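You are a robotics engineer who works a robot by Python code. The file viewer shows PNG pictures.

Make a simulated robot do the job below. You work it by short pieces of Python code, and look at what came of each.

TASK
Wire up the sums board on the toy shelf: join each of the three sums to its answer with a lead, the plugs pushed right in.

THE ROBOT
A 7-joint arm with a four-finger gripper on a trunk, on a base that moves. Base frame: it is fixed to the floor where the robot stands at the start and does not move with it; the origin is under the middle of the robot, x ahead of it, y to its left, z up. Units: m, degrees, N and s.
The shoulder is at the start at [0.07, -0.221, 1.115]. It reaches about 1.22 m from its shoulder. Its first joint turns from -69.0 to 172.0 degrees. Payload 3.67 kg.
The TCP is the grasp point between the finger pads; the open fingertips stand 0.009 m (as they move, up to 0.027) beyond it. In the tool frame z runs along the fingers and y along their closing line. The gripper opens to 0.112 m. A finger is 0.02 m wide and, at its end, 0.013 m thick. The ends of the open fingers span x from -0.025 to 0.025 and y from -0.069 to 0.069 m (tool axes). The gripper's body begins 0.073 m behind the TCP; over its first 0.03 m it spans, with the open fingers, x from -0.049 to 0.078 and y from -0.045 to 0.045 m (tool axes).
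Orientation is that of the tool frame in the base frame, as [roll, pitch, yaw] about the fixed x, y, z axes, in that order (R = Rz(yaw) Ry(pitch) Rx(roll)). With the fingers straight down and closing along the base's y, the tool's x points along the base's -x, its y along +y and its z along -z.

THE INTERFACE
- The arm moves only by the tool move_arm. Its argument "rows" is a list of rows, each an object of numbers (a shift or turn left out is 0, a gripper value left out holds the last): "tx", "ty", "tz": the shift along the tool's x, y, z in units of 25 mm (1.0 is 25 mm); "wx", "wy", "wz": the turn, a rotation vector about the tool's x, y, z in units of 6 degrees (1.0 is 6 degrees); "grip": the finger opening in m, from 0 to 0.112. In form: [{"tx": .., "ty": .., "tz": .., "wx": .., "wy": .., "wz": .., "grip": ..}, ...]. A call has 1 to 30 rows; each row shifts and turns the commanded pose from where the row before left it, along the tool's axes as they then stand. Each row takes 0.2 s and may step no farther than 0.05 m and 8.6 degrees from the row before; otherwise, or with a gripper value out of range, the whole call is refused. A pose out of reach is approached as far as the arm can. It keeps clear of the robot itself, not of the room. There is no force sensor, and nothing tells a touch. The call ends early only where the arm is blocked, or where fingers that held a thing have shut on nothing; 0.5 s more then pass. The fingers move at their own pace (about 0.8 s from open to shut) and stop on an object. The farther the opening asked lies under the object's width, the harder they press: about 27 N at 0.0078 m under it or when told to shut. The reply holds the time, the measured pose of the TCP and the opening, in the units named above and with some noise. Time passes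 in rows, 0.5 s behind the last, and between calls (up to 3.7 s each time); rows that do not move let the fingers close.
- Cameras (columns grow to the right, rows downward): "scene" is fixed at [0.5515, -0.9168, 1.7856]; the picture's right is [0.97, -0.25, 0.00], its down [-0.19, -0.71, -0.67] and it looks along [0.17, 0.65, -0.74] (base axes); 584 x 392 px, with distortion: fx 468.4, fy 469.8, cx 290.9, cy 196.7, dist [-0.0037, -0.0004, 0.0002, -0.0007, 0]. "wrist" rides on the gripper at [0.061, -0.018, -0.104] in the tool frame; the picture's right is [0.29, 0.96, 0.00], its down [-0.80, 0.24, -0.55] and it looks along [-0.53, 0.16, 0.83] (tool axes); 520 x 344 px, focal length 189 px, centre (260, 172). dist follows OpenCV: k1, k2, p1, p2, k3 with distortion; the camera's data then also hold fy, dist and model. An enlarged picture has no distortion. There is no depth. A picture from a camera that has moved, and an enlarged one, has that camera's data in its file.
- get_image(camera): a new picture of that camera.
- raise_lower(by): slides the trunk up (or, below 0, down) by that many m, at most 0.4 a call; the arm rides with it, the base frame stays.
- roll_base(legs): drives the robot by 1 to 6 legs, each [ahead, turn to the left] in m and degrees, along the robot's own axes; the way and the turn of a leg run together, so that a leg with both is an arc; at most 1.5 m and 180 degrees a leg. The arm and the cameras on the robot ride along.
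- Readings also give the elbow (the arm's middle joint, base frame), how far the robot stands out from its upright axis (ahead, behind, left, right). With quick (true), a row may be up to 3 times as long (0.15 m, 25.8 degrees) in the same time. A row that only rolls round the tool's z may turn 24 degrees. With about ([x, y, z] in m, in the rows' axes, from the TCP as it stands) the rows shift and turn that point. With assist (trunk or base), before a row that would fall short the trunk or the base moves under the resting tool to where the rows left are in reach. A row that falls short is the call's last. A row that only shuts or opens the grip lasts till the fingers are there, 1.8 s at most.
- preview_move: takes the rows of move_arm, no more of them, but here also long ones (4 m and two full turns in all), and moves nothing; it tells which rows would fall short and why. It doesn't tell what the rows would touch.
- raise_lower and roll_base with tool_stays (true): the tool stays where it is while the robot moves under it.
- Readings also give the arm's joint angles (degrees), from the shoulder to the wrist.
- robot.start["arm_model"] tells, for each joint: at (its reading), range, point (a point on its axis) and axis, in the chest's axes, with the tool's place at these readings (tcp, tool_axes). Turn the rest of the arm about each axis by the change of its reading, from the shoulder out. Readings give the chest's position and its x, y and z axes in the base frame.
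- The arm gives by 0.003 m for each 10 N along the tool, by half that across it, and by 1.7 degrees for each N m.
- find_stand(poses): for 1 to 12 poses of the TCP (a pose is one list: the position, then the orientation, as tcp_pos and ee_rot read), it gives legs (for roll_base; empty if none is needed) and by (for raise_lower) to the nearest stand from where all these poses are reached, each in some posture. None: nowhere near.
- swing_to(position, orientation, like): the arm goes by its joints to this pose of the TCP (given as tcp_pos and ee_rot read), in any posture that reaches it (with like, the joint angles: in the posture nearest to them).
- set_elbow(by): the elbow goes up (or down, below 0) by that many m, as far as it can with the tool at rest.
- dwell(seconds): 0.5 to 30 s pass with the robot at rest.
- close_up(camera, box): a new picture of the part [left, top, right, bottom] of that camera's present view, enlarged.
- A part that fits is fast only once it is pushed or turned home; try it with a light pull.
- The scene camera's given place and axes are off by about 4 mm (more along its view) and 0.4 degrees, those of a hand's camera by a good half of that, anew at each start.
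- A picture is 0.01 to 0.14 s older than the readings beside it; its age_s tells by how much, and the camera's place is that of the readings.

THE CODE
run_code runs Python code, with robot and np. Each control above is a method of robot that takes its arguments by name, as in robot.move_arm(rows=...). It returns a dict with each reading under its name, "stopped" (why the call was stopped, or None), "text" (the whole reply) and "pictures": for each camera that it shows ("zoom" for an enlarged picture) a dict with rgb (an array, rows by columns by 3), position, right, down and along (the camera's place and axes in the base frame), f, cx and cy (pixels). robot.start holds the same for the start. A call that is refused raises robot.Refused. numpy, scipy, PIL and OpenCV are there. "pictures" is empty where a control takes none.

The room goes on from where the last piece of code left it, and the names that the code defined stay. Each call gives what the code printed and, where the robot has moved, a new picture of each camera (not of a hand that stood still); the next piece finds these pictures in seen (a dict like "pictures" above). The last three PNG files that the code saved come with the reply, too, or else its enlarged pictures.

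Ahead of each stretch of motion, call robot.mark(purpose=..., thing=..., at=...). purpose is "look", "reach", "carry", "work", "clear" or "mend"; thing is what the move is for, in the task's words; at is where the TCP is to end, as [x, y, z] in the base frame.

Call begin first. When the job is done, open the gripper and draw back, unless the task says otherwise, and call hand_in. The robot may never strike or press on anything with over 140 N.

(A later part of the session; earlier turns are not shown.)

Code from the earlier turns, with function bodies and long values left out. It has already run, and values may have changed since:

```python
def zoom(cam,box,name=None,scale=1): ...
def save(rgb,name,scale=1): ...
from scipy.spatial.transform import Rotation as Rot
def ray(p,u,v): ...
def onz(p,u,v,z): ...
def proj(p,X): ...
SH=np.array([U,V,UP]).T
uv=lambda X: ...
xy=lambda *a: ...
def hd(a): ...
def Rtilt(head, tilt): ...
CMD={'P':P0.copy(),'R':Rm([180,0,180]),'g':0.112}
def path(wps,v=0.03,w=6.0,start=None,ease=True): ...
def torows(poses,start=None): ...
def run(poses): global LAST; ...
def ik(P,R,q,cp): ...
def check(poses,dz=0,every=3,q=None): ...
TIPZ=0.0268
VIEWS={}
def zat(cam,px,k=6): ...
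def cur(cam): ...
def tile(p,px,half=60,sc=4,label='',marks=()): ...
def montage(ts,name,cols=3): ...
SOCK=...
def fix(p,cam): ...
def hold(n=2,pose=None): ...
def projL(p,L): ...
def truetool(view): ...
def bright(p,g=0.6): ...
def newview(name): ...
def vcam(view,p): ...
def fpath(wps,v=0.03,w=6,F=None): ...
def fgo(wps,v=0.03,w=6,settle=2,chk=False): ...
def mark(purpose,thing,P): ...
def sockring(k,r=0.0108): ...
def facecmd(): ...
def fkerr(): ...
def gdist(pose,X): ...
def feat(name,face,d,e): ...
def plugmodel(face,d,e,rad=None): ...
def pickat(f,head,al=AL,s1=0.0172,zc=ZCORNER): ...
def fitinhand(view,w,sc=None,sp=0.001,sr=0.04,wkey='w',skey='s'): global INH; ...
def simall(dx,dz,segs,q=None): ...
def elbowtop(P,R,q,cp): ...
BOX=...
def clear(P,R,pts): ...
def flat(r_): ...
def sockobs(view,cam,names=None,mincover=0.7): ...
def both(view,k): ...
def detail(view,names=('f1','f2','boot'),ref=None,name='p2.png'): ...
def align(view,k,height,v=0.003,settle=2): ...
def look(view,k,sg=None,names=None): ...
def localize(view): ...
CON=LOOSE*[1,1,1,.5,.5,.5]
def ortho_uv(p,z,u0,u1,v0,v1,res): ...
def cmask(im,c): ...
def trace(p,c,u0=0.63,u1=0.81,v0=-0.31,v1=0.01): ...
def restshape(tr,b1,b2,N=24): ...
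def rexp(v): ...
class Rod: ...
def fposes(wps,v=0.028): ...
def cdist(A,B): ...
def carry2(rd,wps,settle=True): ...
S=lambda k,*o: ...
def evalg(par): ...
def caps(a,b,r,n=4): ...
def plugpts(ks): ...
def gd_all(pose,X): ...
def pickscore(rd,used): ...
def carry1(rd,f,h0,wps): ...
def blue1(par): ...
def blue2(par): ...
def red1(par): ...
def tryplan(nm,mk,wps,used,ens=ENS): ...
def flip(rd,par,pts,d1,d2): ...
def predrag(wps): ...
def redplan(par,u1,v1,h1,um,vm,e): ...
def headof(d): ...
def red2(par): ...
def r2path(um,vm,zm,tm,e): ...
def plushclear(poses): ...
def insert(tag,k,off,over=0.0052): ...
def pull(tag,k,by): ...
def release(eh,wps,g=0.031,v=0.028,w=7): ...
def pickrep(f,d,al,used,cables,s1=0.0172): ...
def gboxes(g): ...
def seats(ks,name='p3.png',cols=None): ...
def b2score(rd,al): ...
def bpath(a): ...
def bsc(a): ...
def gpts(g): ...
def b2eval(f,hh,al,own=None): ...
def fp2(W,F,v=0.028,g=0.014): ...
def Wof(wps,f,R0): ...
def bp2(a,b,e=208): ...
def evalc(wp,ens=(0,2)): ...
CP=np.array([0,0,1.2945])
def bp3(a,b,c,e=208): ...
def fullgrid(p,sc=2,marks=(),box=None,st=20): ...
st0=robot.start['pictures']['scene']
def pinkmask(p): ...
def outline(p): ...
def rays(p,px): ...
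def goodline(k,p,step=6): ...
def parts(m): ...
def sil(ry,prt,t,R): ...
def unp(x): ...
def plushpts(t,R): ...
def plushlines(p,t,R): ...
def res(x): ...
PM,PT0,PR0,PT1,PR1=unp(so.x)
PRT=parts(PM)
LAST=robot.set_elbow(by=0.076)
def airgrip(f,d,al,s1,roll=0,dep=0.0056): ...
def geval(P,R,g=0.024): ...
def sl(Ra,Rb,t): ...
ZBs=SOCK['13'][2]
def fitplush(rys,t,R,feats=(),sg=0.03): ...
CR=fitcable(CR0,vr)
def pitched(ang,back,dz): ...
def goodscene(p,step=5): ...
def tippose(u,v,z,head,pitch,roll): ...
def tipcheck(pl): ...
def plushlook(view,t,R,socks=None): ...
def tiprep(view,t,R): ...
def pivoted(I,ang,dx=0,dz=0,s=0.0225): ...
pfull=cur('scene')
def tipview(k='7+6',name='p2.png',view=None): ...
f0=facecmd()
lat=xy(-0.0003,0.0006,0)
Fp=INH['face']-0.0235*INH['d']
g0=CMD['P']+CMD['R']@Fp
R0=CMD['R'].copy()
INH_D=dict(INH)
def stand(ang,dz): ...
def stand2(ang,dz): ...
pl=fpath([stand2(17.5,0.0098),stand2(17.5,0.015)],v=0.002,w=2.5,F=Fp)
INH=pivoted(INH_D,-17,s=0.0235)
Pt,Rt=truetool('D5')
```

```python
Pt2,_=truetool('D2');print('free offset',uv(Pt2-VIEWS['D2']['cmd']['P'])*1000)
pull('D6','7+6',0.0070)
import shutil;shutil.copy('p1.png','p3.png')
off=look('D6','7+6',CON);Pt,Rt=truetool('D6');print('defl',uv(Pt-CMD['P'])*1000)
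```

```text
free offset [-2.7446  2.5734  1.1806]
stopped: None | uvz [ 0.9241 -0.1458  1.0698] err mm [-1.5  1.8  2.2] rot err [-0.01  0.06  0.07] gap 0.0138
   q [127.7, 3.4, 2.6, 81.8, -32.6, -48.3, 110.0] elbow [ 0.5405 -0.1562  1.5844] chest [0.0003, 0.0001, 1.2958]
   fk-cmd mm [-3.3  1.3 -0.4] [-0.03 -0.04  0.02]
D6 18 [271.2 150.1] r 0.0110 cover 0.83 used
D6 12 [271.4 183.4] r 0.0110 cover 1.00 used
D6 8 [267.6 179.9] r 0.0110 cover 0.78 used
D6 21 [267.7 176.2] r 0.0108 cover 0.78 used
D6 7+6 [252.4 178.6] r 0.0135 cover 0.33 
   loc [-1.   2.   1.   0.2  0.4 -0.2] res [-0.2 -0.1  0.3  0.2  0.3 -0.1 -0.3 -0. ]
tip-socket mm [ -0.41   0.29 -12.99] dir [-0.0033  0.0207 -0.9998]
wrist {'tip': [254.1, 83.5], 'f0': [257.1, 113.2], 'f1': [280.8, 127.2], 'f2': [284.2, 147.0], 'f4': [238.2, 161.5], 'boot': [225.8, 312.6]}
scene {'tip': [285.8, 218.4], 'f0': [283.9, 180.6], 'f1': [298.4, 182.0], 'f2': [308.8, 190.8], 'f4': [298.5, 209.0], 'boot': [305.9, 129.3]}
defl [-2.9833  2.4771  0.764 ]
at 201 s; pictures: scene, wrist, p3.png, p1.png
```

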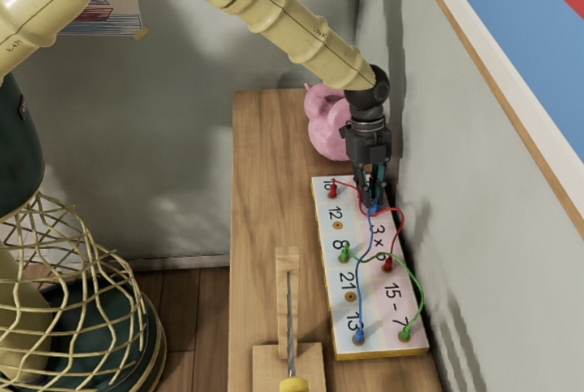

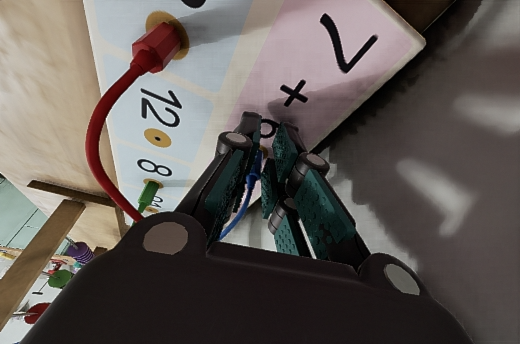

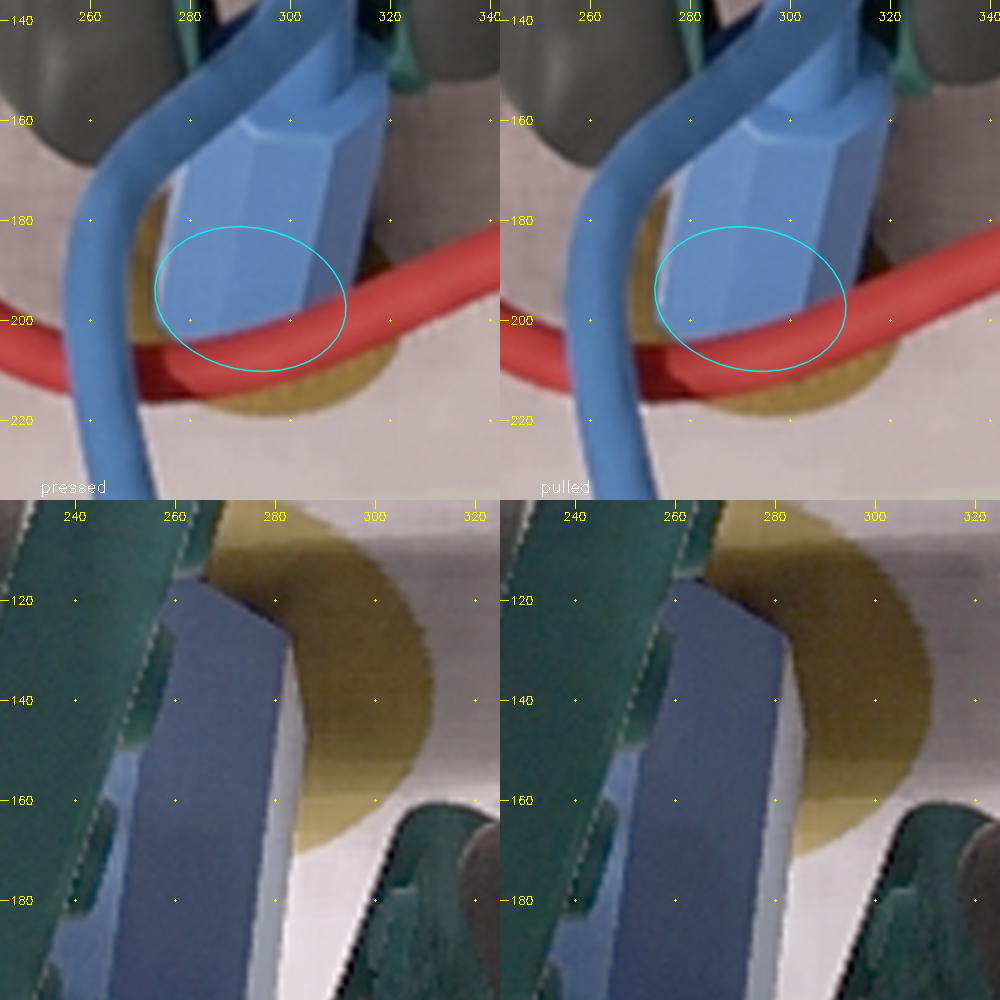

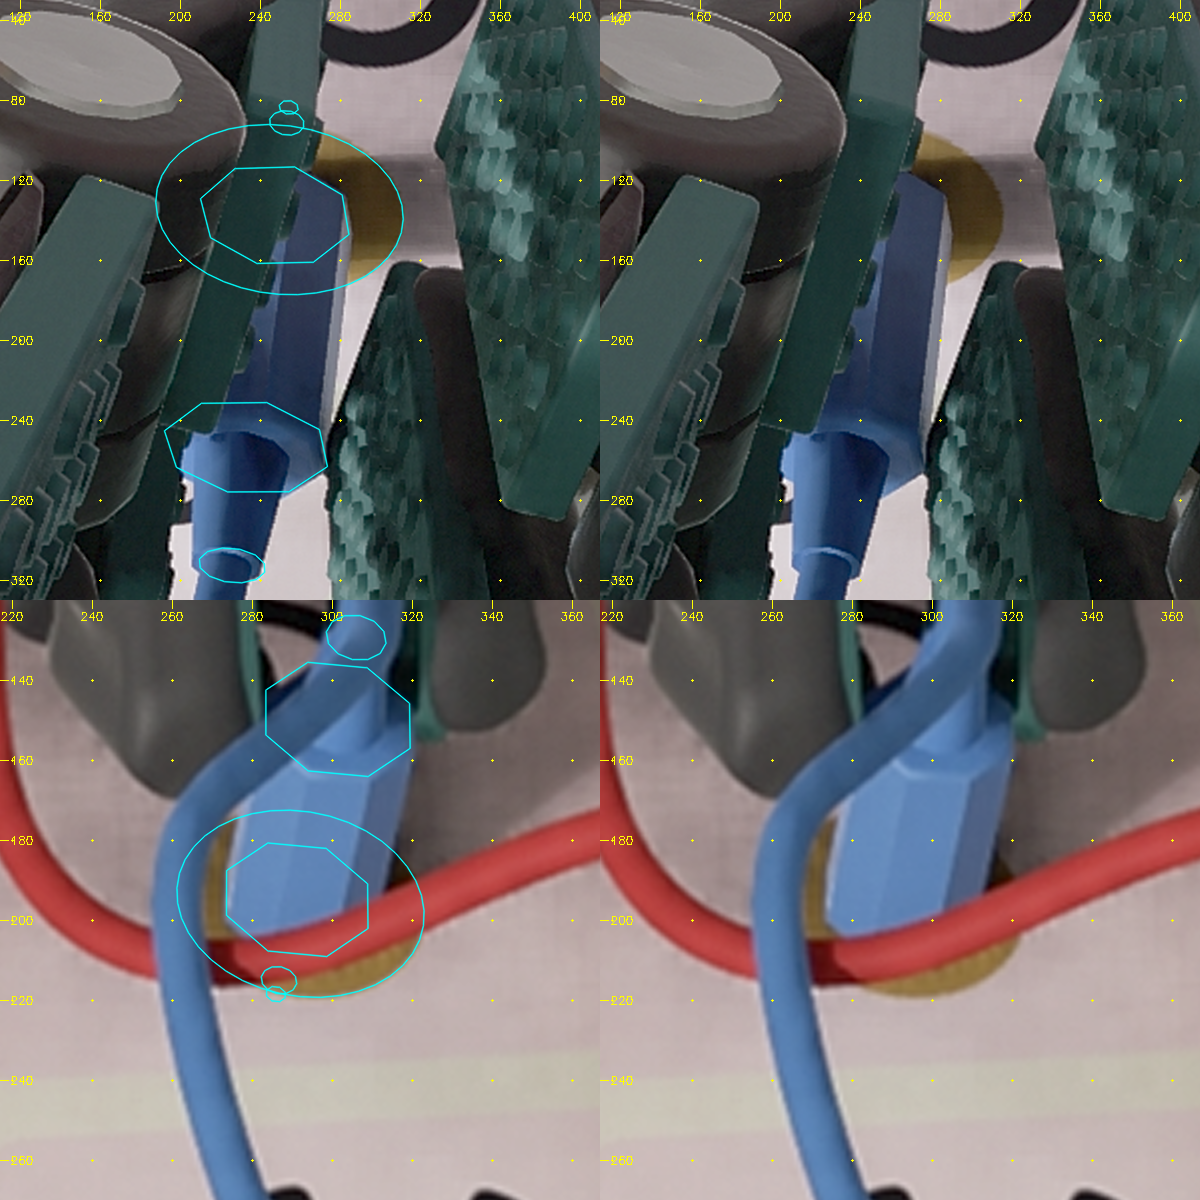

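```python
pc9=vcam('C9',VIEWS['C9']['full']);psf=fix(pfull,'scene');psz=fix(zoom('scene',[285,55,405,175]),'scene')
xb=-np.array([0.6,0,0.8]);zb_=np.array([0,1.,0]);Rl=np.array([xb,np.cross(zb_,xb),zb_]).T
PT6,PR6=fitplush([rays(pc9,goodline('c',pc9,4)),rays(psf,outline(psf)[::3])],np.array([0.88,0.03,1.065]),Rl)
print(PR6)
for nm,X in zip(['body','head','snout','legF','legN','armF','armN','earF','earN'],plushpts(PT6,PR6)): print(nm,X.mean(0).round(3),X[:,2].min().round(3),X[:,0].max().round(3))
montage([fullgrid(psz,1.6,box=(100,0,500,391),marks=plushlines(psz,PT6,PR6),st=50),fullgrid(pc9,1.6,box=(160,0,560,391),marks=plushlines(pc9,PT6,PR6),st=50)],'p1.png',2)
s0f=fix(st0,'scene');s1f=fix(cur('scene'),'scene')
for a,b,zz in(((241.5,326),(252.5,345.3),1.012),((307.3,321.3),(320.8,342),1.012),((259,224),(275.5,247),1.314),((282,222.7),(299,246),1.314)):
    A,B=uv(onz(s0f,*a,zz)),uv(onz(s1f,*b,zz));print(A,B,B-A)
save(fullgrid(fix(zoom('scene',[235,235,345,392]),'scene'),2.4,box=(150,0,440,391)),'p2.png')
save(fullgrid(robot.start['pictures']['wrist'],2),'p3.png')
```

```text
plush at [0.8929 0.0005 1.0725] shift [ 0.0855 -0.0788  0.0725] centre shift [ 0.072   0.021  -0.0407] turn [-55.1 105.6  99.7] med res 0.92
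[[-0.4922 -0.8595 -0.1374]
 [-0.1833 -0.052   0.9817]
 [-0.851   0.5084 -0.1319]]
body [0.886 0.055 1.067] 0.995 0.96
head [0.876 0.16  1.062] 0.997 0.943
snout [0.903 0.155 1.106] 1.083 0.928
legF [0.879 0.024 1.144] 1.107 0.907
legN [0.96  0.029 1.096] 1.059 0.989
armF [0.837 0.082 1.118] 1.09 0.859
armN [0.952 0.089 1.05 ] 1.024 0.976
earF [0.837 0.223 1.058] 1.047 0.854
earN [0.887 0.226 1.029] 1.015 0.899
[ 0.6506 -0.408   1.012 ] [ 0.6699 -0.4454  1.012 ] [ 0.0193 -0.0375  0.    ]
[ 0.7691 -0.4061  1.012 ] [ 0.7892 -0.4467  1.012 ] [ 0.0201 -0.0407  0.    ]
[ 0.6949 -0.4215  1.314 ] [ 0.7148 -0.4596  1.314 ] [ 0.0198 -0.038   0.    ]
[ 0.7249 -0.4211  1.314 ] [ 0.7442 -0.4598  1.314 ] [ 0.0193 -0.0386  0.    ]
at 201 s; pictures: p1.png, p2.png, p3.png
```

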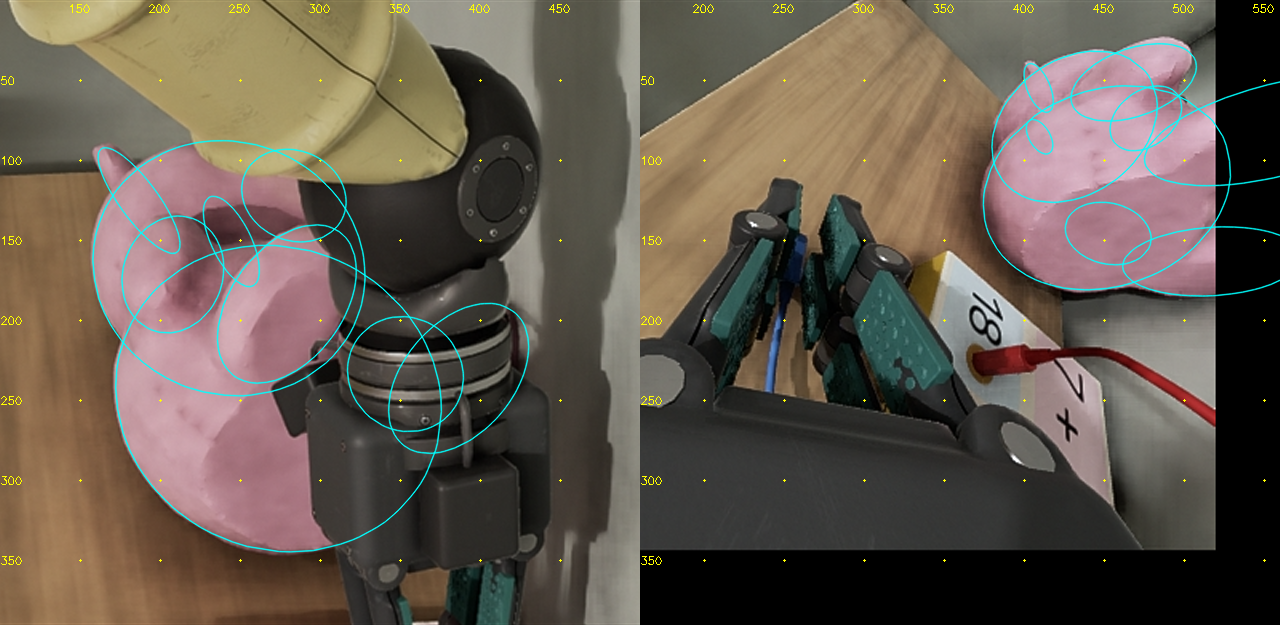

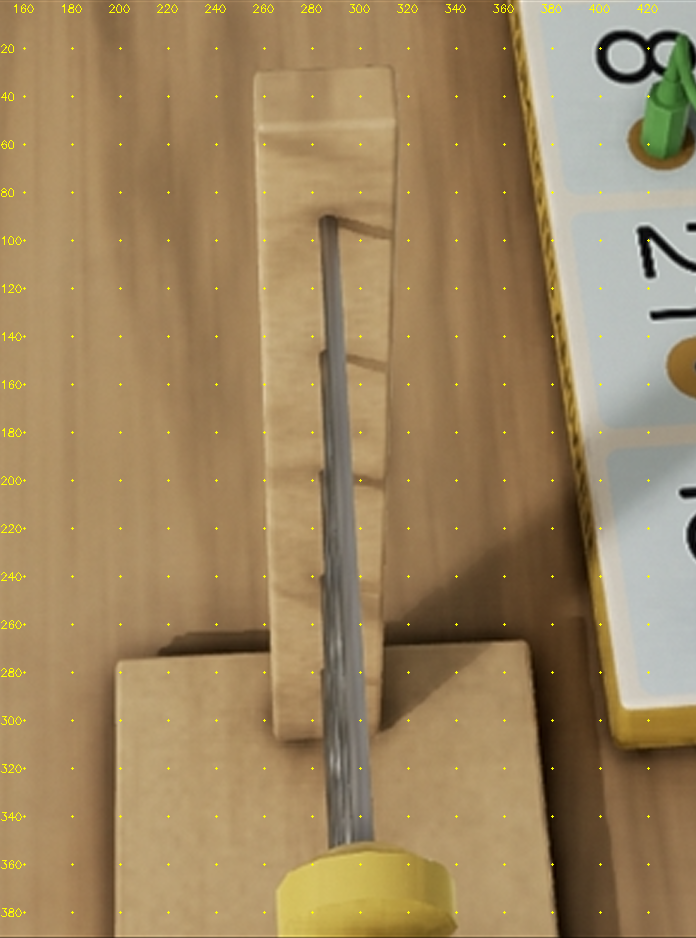

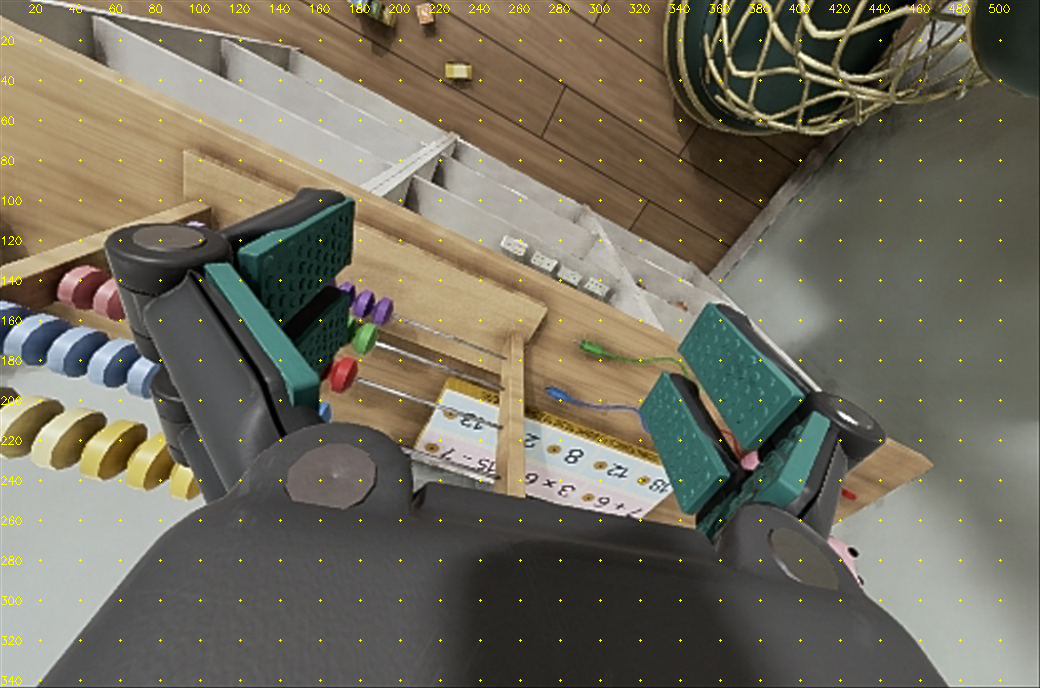

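```python
print('shelf end',uv(onz(s0f,233,90,1.0)),uv(onz(s0f,355,86.5,1.0)),'floor/wall',uv(onz(s0f,150,271,0)),uv(onz(s0f,226,266,0)))
def plsd(x):
    D=[]
    for c,a,Q in PRT[:7]:
        y=(x-c)@Q/a;n=np.linalg.norm(y,axis=-1)+1e-9;D.append((n-1)*n/np.linalg.norm(y/a,axis=-1))
    return np.min(D,0)
PADP=np.array([[x,y,z] for x in(-.025,-.015,-.005,.005,.015,.025) for y in(-.056,.056) for z in np.linspace(-.03,.009,6)])
PALM=np.array([[x,y,-0.073] for x in np.linspace(-.03,.03,5) for y in np.linspace(-.037,.037,7)]+[[x,s*(0.056-0.03*t),-0.03-0.043*t] for x in(-.025,0,.025) for s in(-1,1) for t in(.33,.66,1)])
def neckgrasp(phi,hz,lat=0,back=0.0,pit=0):
    a=np.radians(phi);o=np.array([-np.sin(a),np.cos(a),0]);p=np.radians(pit);z=-o*np.cos(p)-np.array([0,0,1])*np.sin(p);x=np.array([0,0,1])*np.cos(p)-o*np.sin(p);y=np.cross(z,x)
    return np.array([-0.006,0,hz])+lat*y-back*z,np.array([x,y,z]).T
for phi in(-15,0,15,25,35,50,70,90):
    best=max((plsd(P+PADP@R.T).min(),hz,lat) for hz in np.arange(.1,.135,.003) for lat in np.arange(-.012,.0121,.002) for P,R in[neckgrasp(phi,hz,lat,0.004)])
    P,R=neckgrasp(phi,best[1],best[2],0.004);P1,R1=xy(PT6+PR6@P),SH@PR6@R;P2,R2=xy(PT0+PR0@P),SH@PR0@R
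    qa,pa,ea=ik(P1,R1,np.array([127.,-5,-5,80,-30,-30,100]),CP);qb,pb_,eb=ik(P2,R2,np.array([120.,-15,-10,70,-60,-90,-20]),CP)
    print(phi,np.round(best,3),'palm',plsd(P+PALM@R.T).min().round(3),'low',(P1+gpts(0.112)@R1.T)[:,2].min().round(3),'ball',uv(P1-.221*R1[:,2]).round(2),uv(P2-.221*R2[:,2]).round(2),qa.round(0),round(ea,3),qb.round(0),round(eb,3))
```

```text
shelf end [0.6207 0.332  1.    ] [0.9735 0.3298 1.    ] floor/wall [0.1621 0.4067 0.    ] [0.5028 0.413  0.    ]
-15 [-0.007  0.106 -0.006] palm -0.019 low 0.983 ball [0.66 0.08 1.12] [0.91 0.28 1.11] [128. -23.   3. 108.  25.  54.  86.] 0.0 [ 100.  -23.  -21.   46.  -29. -115.  -47.] 0.124
0 [-0.006  0.106 -0.006] palm -0.013 low 0.985 ball [0.68 0.09 1.17] [0.86 0.3  1.11] [132. -23.   3. 106.  28.  33.  83.] 0.002 [ 106.  -23.   -1.   56.  -49. -115.  -41.] 0.054
15 [-0.007  0.106 -0.006] palm -0.016 low 0.992 ball [0.72 0.1  1.22] [0.8  0.3  1.11] [134. -23.  -6. 102.   3.   9. 114.] 0.078 [ 111.  -23.   11.   66.  -65. -113.  -37.] 0.001
25 [-0.008  0.106 -0.006] palm -0.016 low 1.0 ball [0.75 0.11 1.24] [0.76 0.3  1.11] [135. -23.  -1.  98. -20.  -5. 131.] 0.011 [ 115.  -23.   14.   74.  -72. -107.  -35.] 0.0
35 [-0.008  0.127  0.004] palm -0.008 low 1.01 ball [0.79 0.14 1.27] [0.71 0.29 1.13] [133. -19.   4.  90. -16. -21. 124.] 0.0 [ 121.  -23.   17.   84.  -78. -101.  -32.] 0.0
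50 [-0.008  0.121  0.002] palm -0.014 low 1.025 ball [0.84 0.14 1.28] [0.66 0.26 1.12] [129. -13.   8.  80. -13. -41. 116.] 0.0 [124. -23.  18.  93. -89. -93. -27.] 0.0
70 [-0.012  0.13   0.002] palm -0.004 low 1.021 ball [0.92 0.16 1.28] [0.61 0.2  1.13] [120. -10.  11.  63. -10. -69. 112.] 0.0 [ 129.  -23.   17.  106. -107.  -83.  -18.] 0.0
90 [-0.011  0.121  0.   ] palm 0.001 low 1.004 ball [0.99 0.16 1.25] [0.58 0.13 1.12] [108.  -8.  13.  44.  -8. -97. 111.] 0.0 [ 131.  -23.   13.  114. -130.  -78.   -6.] 0.0
at 201 s; pictures: none, as the robot has not moved
```

```python
def plsd2(x,k=0.006):
    D=[]
    for c,a,Q in PRT[:7]:
        y=(x-c)@Q/a;n=np.linalg.norm(y,axis=-1)+1e-9;D.append((n-1)*n/np.linalg.norm(y/a,axis=-1))
    return -k*np.log(np.exp(-np.array(D)/k).sum(0))
ext=lambda g: 0.027-(0.068-np.sqrt(0.068**2-(g/2-0.01)**2))
def pads(g): return np.array([[[x0+dx,s*g/2,z] for dx in(-.01,0,.01) for z in np.linspace(ext(g)-.039,ext(g),6)] for s in(-1,1) for x0 in(-.015,.015)])
OPN=np.vstack([PADP,PALM]);out=[]
for phi in(20,30,40,50,60):
    for pit in(-15,0,15,30):
        best=None
        for hz in np.arange(.1,.145,.004):
            for lat in np.arange(-.012,.0121,.003):
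                for back in np.arange(0,.05,.002):
                    P,R=neckgrasp(phi,hz,lat,back,pit)
                    if plsd2(P+OPN@R.T).min()>-0.003: break
                X=P+pads(0.075)@R.T;D=plsd2(X);i=D.argmin(1);Xc=X[np.arange(4),i]
                n=np.stack([(plsd2(Xc+1e-4*e)-plsd2(Xc-1e-4*e)) for e in np.eye(3)],1);n/=np.linalg.norm(n,axis=1)[:,None];n=n@R;pen=np.maximum(-D.min(1)-0.004,0)
                F=pen[:,None]*n;sc=np.linalg.norm(F.sum(0)[[0,2]])/(np.abs(F[:,1]).sum()+1e-9)
                if pen[:2].sum()>0 and pen[2:].sum()>0 and(best is None or sc<best[0]): best=(round(sc,2),round(hz,3),round(lat,3),round(back,3),(pen*1000).round(0),np.degrees(np.arcsin(n[:,2])).round(0))
        print(phi,pit,best)
```

```text
20 -15 (np.float64(0.34), np.float64(0.136), np.float64(0.009), np.float64(0.042), array([ 9., 21.,  2., 15.]), array([  1., -27., -25., -10.]))
20 0 (np.float64(0.48), np.float64(0.1), np.float64(-0.009), np.float64(0.04), array([17.,  0., 19., 10.]), array([-15., -13., -25., -19.]))
20 15 (np.float64(0.2), np.float64(0.116), np.float64(0.009), np.float64(0.048), array([ 9., 21.,  0., 14.]), array([-42.,  -8.,  -8.,  10.]))
20 30 (np.float64(0.11), np.float64(0.108), np.float64(0.009), np.float64(0.048), array([ 7., 21.,  0., 14.]), array([-56.,   2.,   1.,   9.]))
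30 -15 (np.float64(0.28), np.float64(0.136), np.float64(0.006), np.float64(0.046), array([ 8., 18.,  1., 14.]), array([ -2., -32., -25.,  18.]))
30 0 (np.float64(0.31), np.float64(0.12), np.float64(0.009), np.float64(0.048), array([14., 19.,  0., 16.]), array([-27., -24., -26.,  23.]))
30 15 (np.float64(0.07), np.float64(0.124), np.float64(0.006), np.float64(0.048), array([ 5., 22.,  1., 15.]), array([ -9., -10.,  -0.,  10.]))
30 30 (np.float64(0.09), np.float64(0.112), np.float64(0.006), np.float64(0.048), array([ 2., 22.,  0., 16.]), array([-54.,  -0.,   0.,  19.]))
40 -15 (np.float64(0.07), np.float64(0.14), np.float64(-0.0), np.float64(0.048), array([ 7., 14.,  5., 16.]), array([  5., -30., -30.,  30.]))
40 0 (np.float64(0.14), np.float64(0.132), np.float64(0.003), np.float64(0.048), array([ 5., 19.,  3., 15.]), array([-19., -25., -13.,  35.]))
40 15 (np.float64(0.05), np.float64(0.124), np.float64(0.009), np.float64(0.048), array([ 8., 27.,  1., 15.]), array([ -9., -12.,   4.,  19.]))
40 30 (np.float64(0.13), np.float64(0.1), np.float64(0.003), np.float64(0.048), array([ 9., 16.,  0., 14.]), array([-56.,  -1., -47.,  19.]))
50 -15 (np.float64(0.12), np.float64(0.14), np.float64(0.003), np.float64(0.048), array([11., 18.,  4., 16.]), array([ -2., -37., -29.,  55.]))
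50 0 (np.float64(0.14), np.float64(0.1), np.float64(-0.003), np.float64(0.048), array([21.,  6., 10.,  4.]), array([  9.,  14., -39., -23.]))
50 15 (np.float64(0.11), np.float64(0.112), np.float64(0.006), np.float64(0.048), array([ 9., 21.,  0., 12.]), array([-47.,  -5., -12.,  27.]))
50 30 (np.float64(0.13), np.float64(0.128), np.float64(-0.003), np.float64(0.048), array([ 9., 18., 15., 26.]), array([  0.,  -2.,  41., -26.]))
60 -15 (np.float64(0.14), np.float64(0.116), np.float64(-0.012), np.float64(0.048), array([22.,  2., 17., 11.]), array([ 35.,  -7., -25., -46.]))
60 0 (np.float64(0.09), np.float64(0.1), np.float64(-0.012), np.float64(0.048), array([22.,  6., 17.,  8.]), array([ 32.,  13., -47., -29.]))
60 15 (np.float64(0.23), np.float64(0.104), np.float64(-0.009), np.float64(0.048), array([20.,  5.,  6., 17.]), array([ 13.,  -2., -53., -15.]))
60 30 (np.float64(0.15), np.float64(0.128), np.float64(-0.0), np.float64(0.048), array([12., 23., 11., 24.]), array([ -1.,  -4.,  38., -25.]))
at 201 s; pictures: none, as the robot has not moved
```

```python
HC=PRT[1][0];print(HC,PRT[1][1],PRT[2][:2])
def headgrasp(az,el,rl,back,lat=0,up=0):
    a,e=np.radians([az,el]);o=np.array([-np.sin(a)*np.cos(e),np.cos(a)*np.cos(e),np.sin(e)]);z=-o
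    x=np.array([0,0,1.])-o*o[2];x/=np.linalg.norm(x);x=Rot.from_rotvec(z*np.radians(rl)).apply(x);y=np.cross(z,x)
    return HC+back*o+lat*y+up*x,np.array([x,y,z]).T
def hscore(P,R,g=0.078):
    X=P+pads(g)@R.T;D=plsd(X);Xc=X[np.arange(4),D.argmin(1)]
    n=np.stack([(plsd(Xc+1e-4*e)-plsd(Xc-1e-4*e)) for e in np.eye(3)],1);n/=np.linalg.norm(n,axis=1)[:,None];n=n@R;pen=np.maximum(-D.min(1)-0.003,0)
    F=pen[:,None]*n;Fs=np.array([F[:2].sum(0),F[2:].sum(0)]);return np.degrees(np.arctan2(np.linalg.norm(Fs[:,[0,2]],axis=1),abs(Fs[:,1])+1e-9)).round(0),(pen*1000).round(0)
G112=gpts(0.112);G112[:,2]=np.minimum(G112[:,2],0.016);out=[]
for az in range(0,121,15):
    for el in(10,20,30,40,50,60):
        for rl in range(-60,61,15):
            best=None
            for lat in(-.006,0,.006):
                for back in np.arange(0.004,0.07,.002):
                    P,R=headgrasp(az,el,rl,back,lat)
                    if plsd(P+OPN@R.T).min()>-0.002: break
                if best is None or back<best[0]: best=(back,lat,P,R)
            back,lat,P,R=best;P1,R1=PT6+PR6@P,PR6@R;G=P1+G112@R1.T;b1=P1-.221*R1[:,2]
            if G[:,2].min()<1.005 or G[:,0].max()>0.975 or b1[1]>0.34 or b1[0]>0.92: continue
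            sc,pen=hscore(P,R);b2=PT0+PR0@(P-.221*R[:,2])
            out.append((sc.max(),az,el,rl,round(back,3),lat,sc.tolist(),pen.tolist(),G[:,2].min().round(3),b1.round(2).tolist(),b2.round(2).tolist()))
for o in sorted(out)[:22]: print(*o)
```

```text
[-0.0102  0.      0.16  ] [0.0604 0.0691 0.0587] (array([-0.0613,  0.    ,  0.1455]), array([0.0206, 0.0266, 0.0203]))
10.0 0 10 -30 0.028 0 [6.0, 10.0] [17.0, 18.0, 17.0, 17.0] 1.007 [0.66, 0.19, 1.18] [0.85, 0.32, 1.21]
13.0 0 10 15 0.032 0 [13.0, 10.0] [17.0, 16.0, 17.0, 17.0] 1.007 [0.66, 0.19, 1.18] [0.85, 0.32, 1.21]
13.0 15 20 60 0.03 0 [13.0, 6.0] [16.0, 16.0, 17.0, 17.0] 1.013 [0.7, 0.24, 1.22] [0.79, 0.31, 1.25]
15.0 0 20 -30 0.032 0 [8.0, 15.0] [18.0, 17.0, 16.0, 16.0] 1.009 [0.66, 0.23, 1.17] [0.85, 0.31, 1.25]
16.0 0 20 -45 0.032 0 [7.0, 16.0] [18.0, 18.0, 16.0, 15.0] 1.02 [0.66, 0.23, 1.17] [0.85, 0.31, 1.25]
17.0 0 20 60 0.032 0 [17.0, 5.0] [15.0, 15.0, 18.0, 18.0] 1.005 [0.66, 0.23, 1.17] [0.85, 0.31, 1.25]
19.0 0 20 -60 0.034 0 [8.0, 19.0] [17.0, 17.0, 15.0, 14.0] 1.034 [0.66, 0.23, 1.17] [0.85, 0.31, 1.25]
19.0 0 30 -30 0.034 0 [11.0, 19.0] [18.0, 17.0, 15.0, 15.0] 1.01 [0.67, 0.27, 1.16] [0.85, 0.29, 1.29]
19.0 15 30 0 0.034 0 [13.0, 19.0] [18.0, 17.0, 16.0, 16.0] 1.011 [0.7, 0.28, 1.2] [0.79, 0.3, 1.29]
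19.0 15 30 15 0.036 0 [17.0, 19.0] [17.0, 16.0, 16.0, 15.0] 1.01 [0.7, 0.28, 1.2] [0.79, 0.3, 1.29]
19.0 15 30 30 0.036 0 [19.0, 16.0] [16.0, 15.0, 16.0, 16.0] 1.012 [0.7, 0.28, 1.2] [0.79, 0.3, 1.29]
20.0 15 10 -15 0.036 0 [11.0, 20.0] [18.0, 18.0, 15.0, 15.0] 1.021 [0.69, 0.2, 1.23] [0.79, 0.33, 1.21]
20.0 15 10 45 0.04 0 [19.0, 20.0] [15.0, 14.0, 14.0, 14.0] 1.022 [0.69, 0.2, 1.24] [0.79, 0.33, 1.21]
20.0 15 20 45 0.038 0 [20.0, 17.0] [14.0, 14.0, 15.0, 15.0] 1.016 [0.69, 0.25, 1.22] [0.79, 0.32, 1.25]
20.0 15 30 45 0.036 0 [20.0, 14.0] [15.0, 14.0, 17.0, 16.0] 1.01 [0.7, 0.28, 1.2] [0.79, 0.3, 1.29]
20.0 15 30 60 0.034 0 [20.0, 10.0] [15.0, 14.0, 18.0, 17.0] 1.009 [0.7, 0.28, 1.2] [0.79, 0.3, 1.29]
20.0 15 40 0 0.034 0 [15.0, 20.0] [18.0, 17.0, 16.0, 16.0] 1.007 [0.72, 0.32, 1.18] [0.79, 0.27, 1.33]
21.0 15 10 -30 0.036 0 [11.0, 21.0] [18.0, 18.0, 15.0, 14.0] 1.027 [0.69, 0.2, 1.23] [0.79, 0.33, 1.21]
21.0 15 20 30 0.04 0 [21.0, 21.0] [15.0, 14.0, 14.0, 14.0] 1.02 [0.69, 0.25, 1.22] [0.79, 0.32, 1.25]
22.0 15 10 60 0.042 -0.006 [20.0, 22.0] [7.0, 7.0, 19.0, 19.0] 1.023 [0.69, 0.21, 1.23] [0.79, 0.34, 1.21]
22.0 15 20 -15 0.036 0 [12.0, 22.0] [18.0, 18.0, 15.0, 15.0] 1.02 [0.69, 0.25, 1.22] [0.79, 0.32, 1.25]
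22.0 15 20 0 0.038 0 [16.0, 22.0] [17.0, 16.0, 15.0, 14.0] 1.017 [0.69, 0.25, 1.22] [0.79, 0.32, 1.25]
at 201 s; pictures: none, as the robot has not moved
```

```python
LIM=np.array(robot.start['arm_model']['range'])
def allik(P,R,n=40,cp=None,seed=0):
    rg=np.random.default_rng(seed);out=[]
    for _ in range(n):
        q0=np.array([rg.uniform(90,150),rg.uniform(-20,50),rg.uniform(-40,70),rg.uniform(50,110),rg.uniform(-150,150),rg.uniform(-100,100),rg.uniform(-150,150)])
        q,pts,e=ik(P,R,q0,CP if cp is None else cp)
        if e<1e-3: out.append((round(float(np.minimum(q-LIM[:,0],LIM[:,1]-q).min()),1),q.round(0).tolist(),uv(pts[3]).round(2).tolist()))
    return sorted(out,reverse=True)
for az,el,rl in((5,25,-35),(12,30,-15),(15,30,15),(12,25,55)):
    for back in np.arange(0.004,0.07,.001):
        P,R=headgrasp(az,el,rl,back)
        if plsd(P+OPN@R.T).min()>-0.002: break
    print(az,el,rl,round(back,3),hscore(P,R),'low',(PT6+(P+G112@R.T)@PR6.T)[:,2].min().round(3))
    for nm,t,Rp in(('lying',PT6,PR6),('stand',PT0,Rot.from_rotvec([0,0,.12]).as_matrix()@PR0)):
        so_=allik(xy(t+Rp@P),SH@Rp@R,25);print('  ',nm,[s_ for s_ in so_ if s_[1][5]<0][:1],[s_ for s_ in so_ if s_[1][5]>0][:1])
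```

```text
5 25 -35 0.035 (array([10., 21.]), array([18., 18., 15., 15.])) low 1.019
   lying [(5.5, [81.0, 16.0, 89.0, 94.0, -157.0, -109.0, 136.0], [0.62, -0.22, 1.21])] [(23.6, [115.0, 1.0, 44.0, 94.0, 62.0, 82.0, -15.0], [0.58, -0.1, 1.49])]
   stand [(7.9, [121.0, -13.0, 27.0, 70.0, -58.0, -107.0, -68.0], [0.52, 0.01, 1.53])] [(0.0, [125.0, -23.0, 13.0, 70.0, 135.0, 98.0, 105.0], [0.47, 0.08, 1.54])]
12 30 -15 0.036 (array([14., 22.]), array([18., 17., 15., 15.])) low 1.014
   lying [(0.0, [51.0, 1.0, 132.0, 88.0, 155.0, -115.0, 113.0], [0.52, -0.11, 0.98])] [(23.9, [112.0, 1.0, 48.0, 88.0, 68.0, 88.0, -4.0], [0.59, -0.1, 1.47])]
   stand [(5.7, [119.0, -4.0, 42.0, 76.0, -72.0, -109.0, -45.0], [0.56, -0.06, 1.52])] [(1.4, [116.0, -1.0, 48.0, 76.0, 103.0, 114.0, 136.0], [0.57, -0.09, 1.5])]
15 30 15 0.035 (array([16., 18.]), array([17., 16., 16., 16.])) low 1.009
   lying [(10.1, [123.0, -13.0, 29.0, 87.0, -91.0, -68.0, -153.0], [0.51, 0.01, 1.55])] [(22.5, [108.0, 4.0, 55.0, 87.0, 65.0, 92.0, 21.0], [0.6, -0.12, 1.43])]
   stand [(10.2, [122.0, -5.0, 39.0, 78.0, -71.0, -105.0, -17.0], [0.54, -0.05, 1.54])] [(11.6, [126.0, -11.0, 30.0, 78.0, 118.0, 98.0, 160.0], [0.51, -0.01, 1.57])]
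12 25 55 0.032 (array([17.,  8.]), array([15., 15., 17., 17.])) low 1.008
   lying [(22.6, [105.0, 9.0, 60.0, 91.0, -124.0, -92.0, -119.0], [0.62, -0.16, 1.41])] [(23.5, [116.0, 0.0, 44.0, 91.0, 70.0, 79.0, 68.0], [0.58, -0.1, 1.5])]
   stand [(10.3, [123.0, -13.0, 29.0, 75.0, -63.0, -103.0, 21.0], [0.52, 0.0, 1.55])] [(1.7, [117.0, -4.0, 42.0, 75.0, 105.0, 113.0, -155.0], [0.56, -0.06, 1.51])]
at 201 s; pictures: none, as the robot has not moved
```

```python
BOX['post']=([0.713,-0.477,1.0],[0.746,-0.458,1.315]);BOX['abacus']=([0.70,-0.85,1.0],[0.752,-0.47,1.298]);BOX['far']=([-2,0.40,0],[2,2,3])
FLIP=np.diag([-1.,-1,1]);PLNOW=np.vstack(plushpts(PT6,PR6)[:7])@SH.T
def trace(pl,q=None,every=3,X=None):
    q=np.array(LAST['joint angles']) if q is None else q;mm=99
    for i,(P,R,g) in enumerate(pl):
        q,pts,e=ik(P,R,q,CP);m=np.minimum(q-LIM[:,0],LIM[:,1]-q).min();mm=min(mm,m)
        if i%every==0 or i==len(pl)-1:
            c=clear(P,R,pts);print(i,uv(P).round(3),q.round(0),'m',int(m),'wall',c['wall'],'far',c['far'],'post',c['post'],'g %.3f'%g,'' if X is None else 'plush %.3f'%gd_all((P,R,g),X).min(),'' if e<1e-3 else 'SHORT')
    print('min margin',round(mm,1));return q
def hg(az,el,rl,tol=-0.002):
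    for back in np.arange(0.004,0.07,.001):
        P,R=headgrasp(az,el,rl,back)
        if plsd(P+OPN@R.T).min()>tol: break
    return P,R@FLIP
for par in((15,32,5),):
    GP,GR=hg(*par);P1,R1=xy(PT6+PR6@GP),SH@PR6@GR;print(par,hscore(GP,GR),'low',(P1+G112@R1.T)[:,2].min())
    Ra=Rtilt(16,-12);Ppre=P1-0.05*R1[:,2]
    wps=[(xy(0.912,-0.138,1.17),Ra),(xy(0.82,-0.04,1.255),sl(Ra,R1,0.3),0.07),(xy(0.765,0.13,1.23),sl(Ra,R1,0.75),0.112),(Ppre,R1,0.112)]
    pl=release(12,wps,v=0.03,w=7);q1=trace(pl+[(P1,R1,0.112)],X=PLNOW,every=2)
    print('red',[int(1000*gd_all(p,CR).min()) for p in pl[:12]])
    Rs_=Rot.from_rotvec([0,0,.12]).as_matrix()@PR0;P2,R2=xy(PT0+Rs_@GP),SH@Rs_@GR
    pl2=path([((P1+P2)/2+[0,0,0.07],sl(R1,R2,0.4)),(P2+[0,0,0.02],R2),(P2,R2)],0.02,6,start=(P1,R1,0.06));trace(pl2,q1,4)
```

```text
(15, 32, 5) (array([18., 14.]), array([16., 16., 17., 18.])) low 1.0085228407409237
0 [ 0.926 -0.148  1.067] [127.   4.   3.  81. -33. -48. 110.] m 26 wall 0.017 far 0.424 post 0.312 g 0.031 plush 0.036 
2 [ 0.924 -0.14   1.08 ] [128.   3.   3.  81. -32. -49. 110.] m 26 wall 0.019 far 0.417 post 0.32 g 0.031 plush 0.032 
4 [ 0.917 -0.139  1.143] [133.   7.   6.  82. -31. -54. 104.] m 30 wall 0.023 far 0.425 post 0.314 g 0.031 plush 0.064 
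6 [ 0.904 -0.134  1.187] [136.   9.   9.  82. -31. -59.  96.] m 31 wall 0.034 far 0.425 post 0.326 g 0.036 plush 0.097 
8 [ 0.875 -0.109  1.222] [139.   6.  11.  84. -35. -64.  89.] m 28 wall 0.062 far 0.382 post 0.337 g 0.048 plush 0.086 
10 [ 0.842 -0.072  1.247] [142.   2.  13.  87. -38. -68.  82.] m 25 wall 0.096 far 0.324 post 0.363 g 0.060 plush 0.061 
12 [ 0.818 -0.037  1.255] [143.  -1.  16.  89. -42. -71.  75.] m 22 wall 0.122 far 0.271 post 0.392 g 0.071 plush 0.055 
14 [ 0.803 -0.004  1.254] [143.  -4.  19.  90. -46. -73.  68.] m 18 wall 0.143 far 0.222 post 0.423 g 0.079 plush 0.045 
16 [0.788 0.031 1.251] [143.  -7.  21.  92. -50. -74.  61.] m 15 wall 0.159 far 0.175 post 0.456 g 0.087 plush 0.057 
18 [0.776 0.067 1.245] [143. -10.  24.  92. -54. -75.  53.] m 12 wall 0.171 far 0.133 post 0.49 g 0.096 plush 0.055 
20 [0.768 0.101 1.238] [142. -13.  26.  93. -58. -75.  45.] m 10 wall 0.179 far 0.097 post 0.524 g 0.104 plush 0.068 
22 [0.765 0.132 1.229] [142. -15.  28.  93. -63. -74.  37.] m 7 wall 0.182 far 0.069 post 0.555 g 0.112 plush 0.075 
24 [0.775 0.159 1.201] [139. -17.  29.  93. -69. -72.  29.] m 5 wall 0.172 far 0.05 post 0.575 g 0.112 plush 0.059 
26 [0.798 0.185 1.149] [134. -20.  27.  90. -75. -68.  21.] m 3 wall 0.149 far 0.037 post 0.565 g 0.112 plush 0.028 
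28 [0.82  0.203 1.105] [129. -21.  25.  88. -81. -65.  15.] m 2 wall 0.127 far 0.031 post 0.555 g 0.112 plush 0.016 
29 [0.853 0.177 1.078] [126. -20.  22.  86. -83. -63.  16.] m 3 wall 0.094 far 0.057 post 0.53 g 0.112 plush -0.008 
min margin 2.0
red [21, 21, 22, 18, 13, 18, 36, 59, 82, 106, 129, 148]
0 [0.852 0.175 1.086] [126. -20.  22.  86. -83. -63.  18.] m 3 wall 0.095 far 0.056 post 0.534 g 0.060  
4 [0.839 0.16  1.15 ] [132. -22.  21.  87. -78. -69.  37.] m 1 wall 0.108 far 0.05 post 0.567 g 0.060  
8 [0.828 0.147 1.192] [134. -23.  21.  86. -73. -75.  56.] m 0 wall 0.119 far 0.043 post 0.575 g 0.060  
12 [0.818 0.135 1.198] [133. -23.  20.  84. -69. -82.  75.] m 0 wall 0.129 far 0.037 post 0.563 g 0.060  
16 [0.807 0.123 1.198] [132. -23.  19.  82. -63. -86.  95.] m 0 wall 0.14 far 0.037 post 0.549 g 0.060  
20 [0.798 0.112 1.198] [132. -23.  17.  80. -56. -87. 114.] m 0 wall 0.149 far 0.044 post 0.538 g 0.060  
24 [0.793 0.106 1.198] [133. -23.  16.  79. -48. -86. 133.] m 0 wall 0.154 far 0.055 post 0.531 g 0.060  
27 [0.793 0.106 1.178] [132. -23.  14.  79. -45. -85. 141.] m 0 wall 0.154 far 0.059 post 0.531 g 0.060  
min margin 0.0
at 201 s; pictures: none, as the robot has not moved
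```

```python
pl=release(12,[(xy(0.916,-0.131,1.175),Ra)],v=0.028,w=7)
mark('clear','other plug of the blue lead, in 7+6',pl[-1][0]);run(pl);fkerr()
newview('E0');VIEWS['E0']['sg']=np.array([.002]*3+[.005]*3);sockobs('E0','wrist',None,mincover=0.45);localize('E0')
seats(['7+6','3x6','15-7','13','18','8'],cols=3)
pw0=vcam('E0',cur('wrist'));ts=[]
for k in('7+6','18'):
    z=bright(vcam('E0',zat('wrist',proj(pw0,SOCK[k]),6)),0.55);ts.append(tile(z,proj(z,SOCK[k])+[0,20],80,3,k,projL(z,sockring(k,0.0068)+sockring(k,0.011)+[[SOCK[k]+[0,0,.036]]])))
montage(ts,'p1.png',2)
```

```text
stopped: None | uvz [ 0.9152 -0.13    1.1777] err mm [-0.8  1.   2.7] rot err [-0.26  0.3  -0.29] gap 0.0312
   q [135.3, 9.3, 8.8, 81.3, -29.7, -56.8, 100.7] elbow [ 0.5042 -0.2136  1.6349] chest [0.0003, -0.0002, 1.2961]
   fk-cmd mm [-2.2  1.7  0.6] [-0.35  0.16 -0.26]
E0 18 [258.1 177.3] r 0.0111 cover 0.81 used
E0 12 [258.6 176.9] r 0.0109 cover 0.89 used
E0 8 [258.7 174.6] r 0.0110 cover 0.81 used
E0 21 [259.5 174.9] r 0.0109 cover 0.83 used
E0 13 [257.1 173.7] r 0.0109 cover 0.78 used
E0 7+6 [258.9 175.8] r 0.0111 cover 0.78 used
   loc [-0.6  1.2  1.6  0.3  0.1  0.1] res [-0.2 -0.1  0.2  0.  -0.  -0.2 -0.3 -0.1  0.2  0.2  0.1  0.3]
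at 203 s; pictures: scene, wrist, p3.png, p1.png
```

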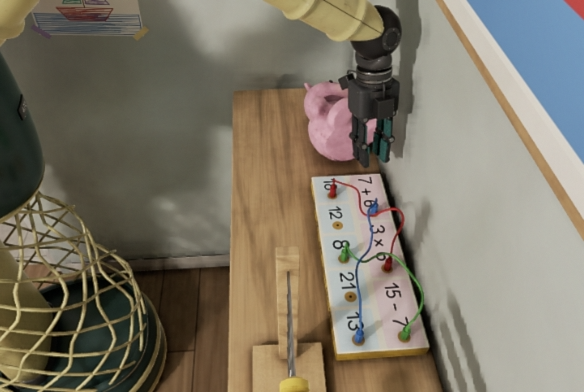

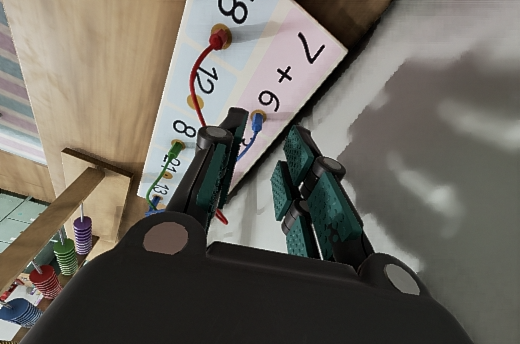

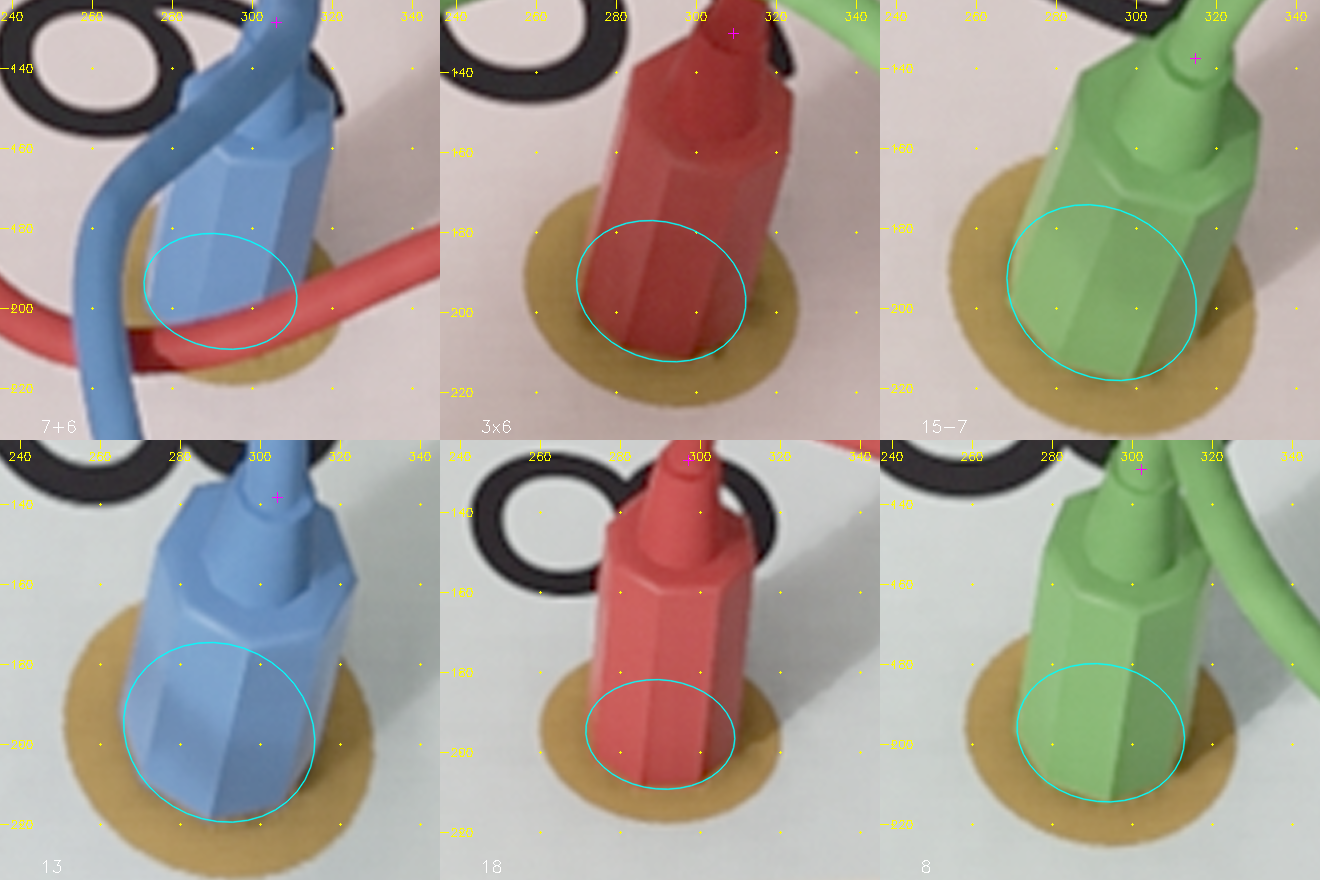

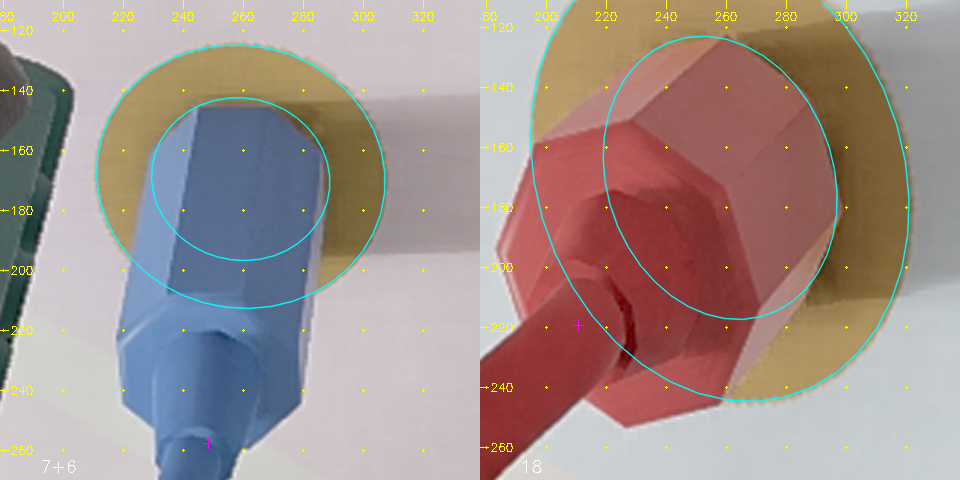

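```python
for px in((352.5,80),(359,2)):
    o,d=ray(s0f,*px);o,d=uv(o),uv(d);print('corner',o+d*(0.985-o[0])/d[0])
Ppre=P1-0.05*R1[:,2]+[0,0,0.008]
wps=[(xy(0.82,-0.04,1.255),sl(Ra,R1,0.3),0.07),(xy(0.765,0.125,1.23),sl(Ra,R1,0.75),0.112),(Ppre,R1,0.112)]
pl=path(wps,0.03,7);q1=trace(pl,X=PLNOW,every=4);print(robot.preview_move(rows=torows(pl))['text'][:300])
z=zoom('scene',[300,0,420,120]);save(fullgrid(bright(z,0.8),1.6),'p1.png')
montage([fullgrid(bright(VIEWS[k]['full'],0.7),1.5,box=(100,0,520,220),st=50,marks=projL(vcam(k,VIEWS[k]['full']),[[xy(0.985,v_,zz) for zz in(0.95,1.05,1.15)] for v_ in(0.35,0.41)])) for k in('w2','w4')],'p2.png',2)
```

```text
corner [0.985  0.424  0.9588]
corner [0.985  0.4603 1.1881]
0 [ 0.907 -0.125  1.184] [136.   9.   9.  82. -31. -58.  99.] m 31 wall 0.031 far 0.416 post 0.329 g 0.034 plush 0.090 
4 [ 0.845 -0.073  1.242] [142.   3.  13.  87. -37. -68.  85.] m 26 wall 0.092 far 0.331 post 0.362 g 0.056 plush 0.060 
8 [ 0.807 -0.016  1.254] [143.  -3.  18.  90. -45. -72.  70.] m 20 wall 0.137 far 0.239 post 0.411 g 0.076 plush 0.047 
12 [0.78  0.049 1.247] [143.  -9.  23.  92. -53. -75.  56.] m 14 wall 0.167 far 0.152 post 0.473 g 0.093 plush 0.053 
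16 [0.765 0.114 1.233] [142. -14.  28.  94. -61. -75.  41.] m 9 wall 0.182 far 0.085 post 0.537 g 0.109 plush 0.075 
20 [0.786 0.17  1.179] [137. -18.  28.  92. -72. -70.  25.] m 5 wall 0.161 far 0.045 post 0.569 g 0.112 plush 0.042 
23 [0.82  0.203 1.113] [130. -20.  26.  88. -81. -65.  15.] m 2 wall 0.127 far 0.031 post 0.554 g 0.112 plush 0.015 
min margin 2.5
every row is in reach
at 203 s; pictures: scene, wrist, p1.png, p2.png
```

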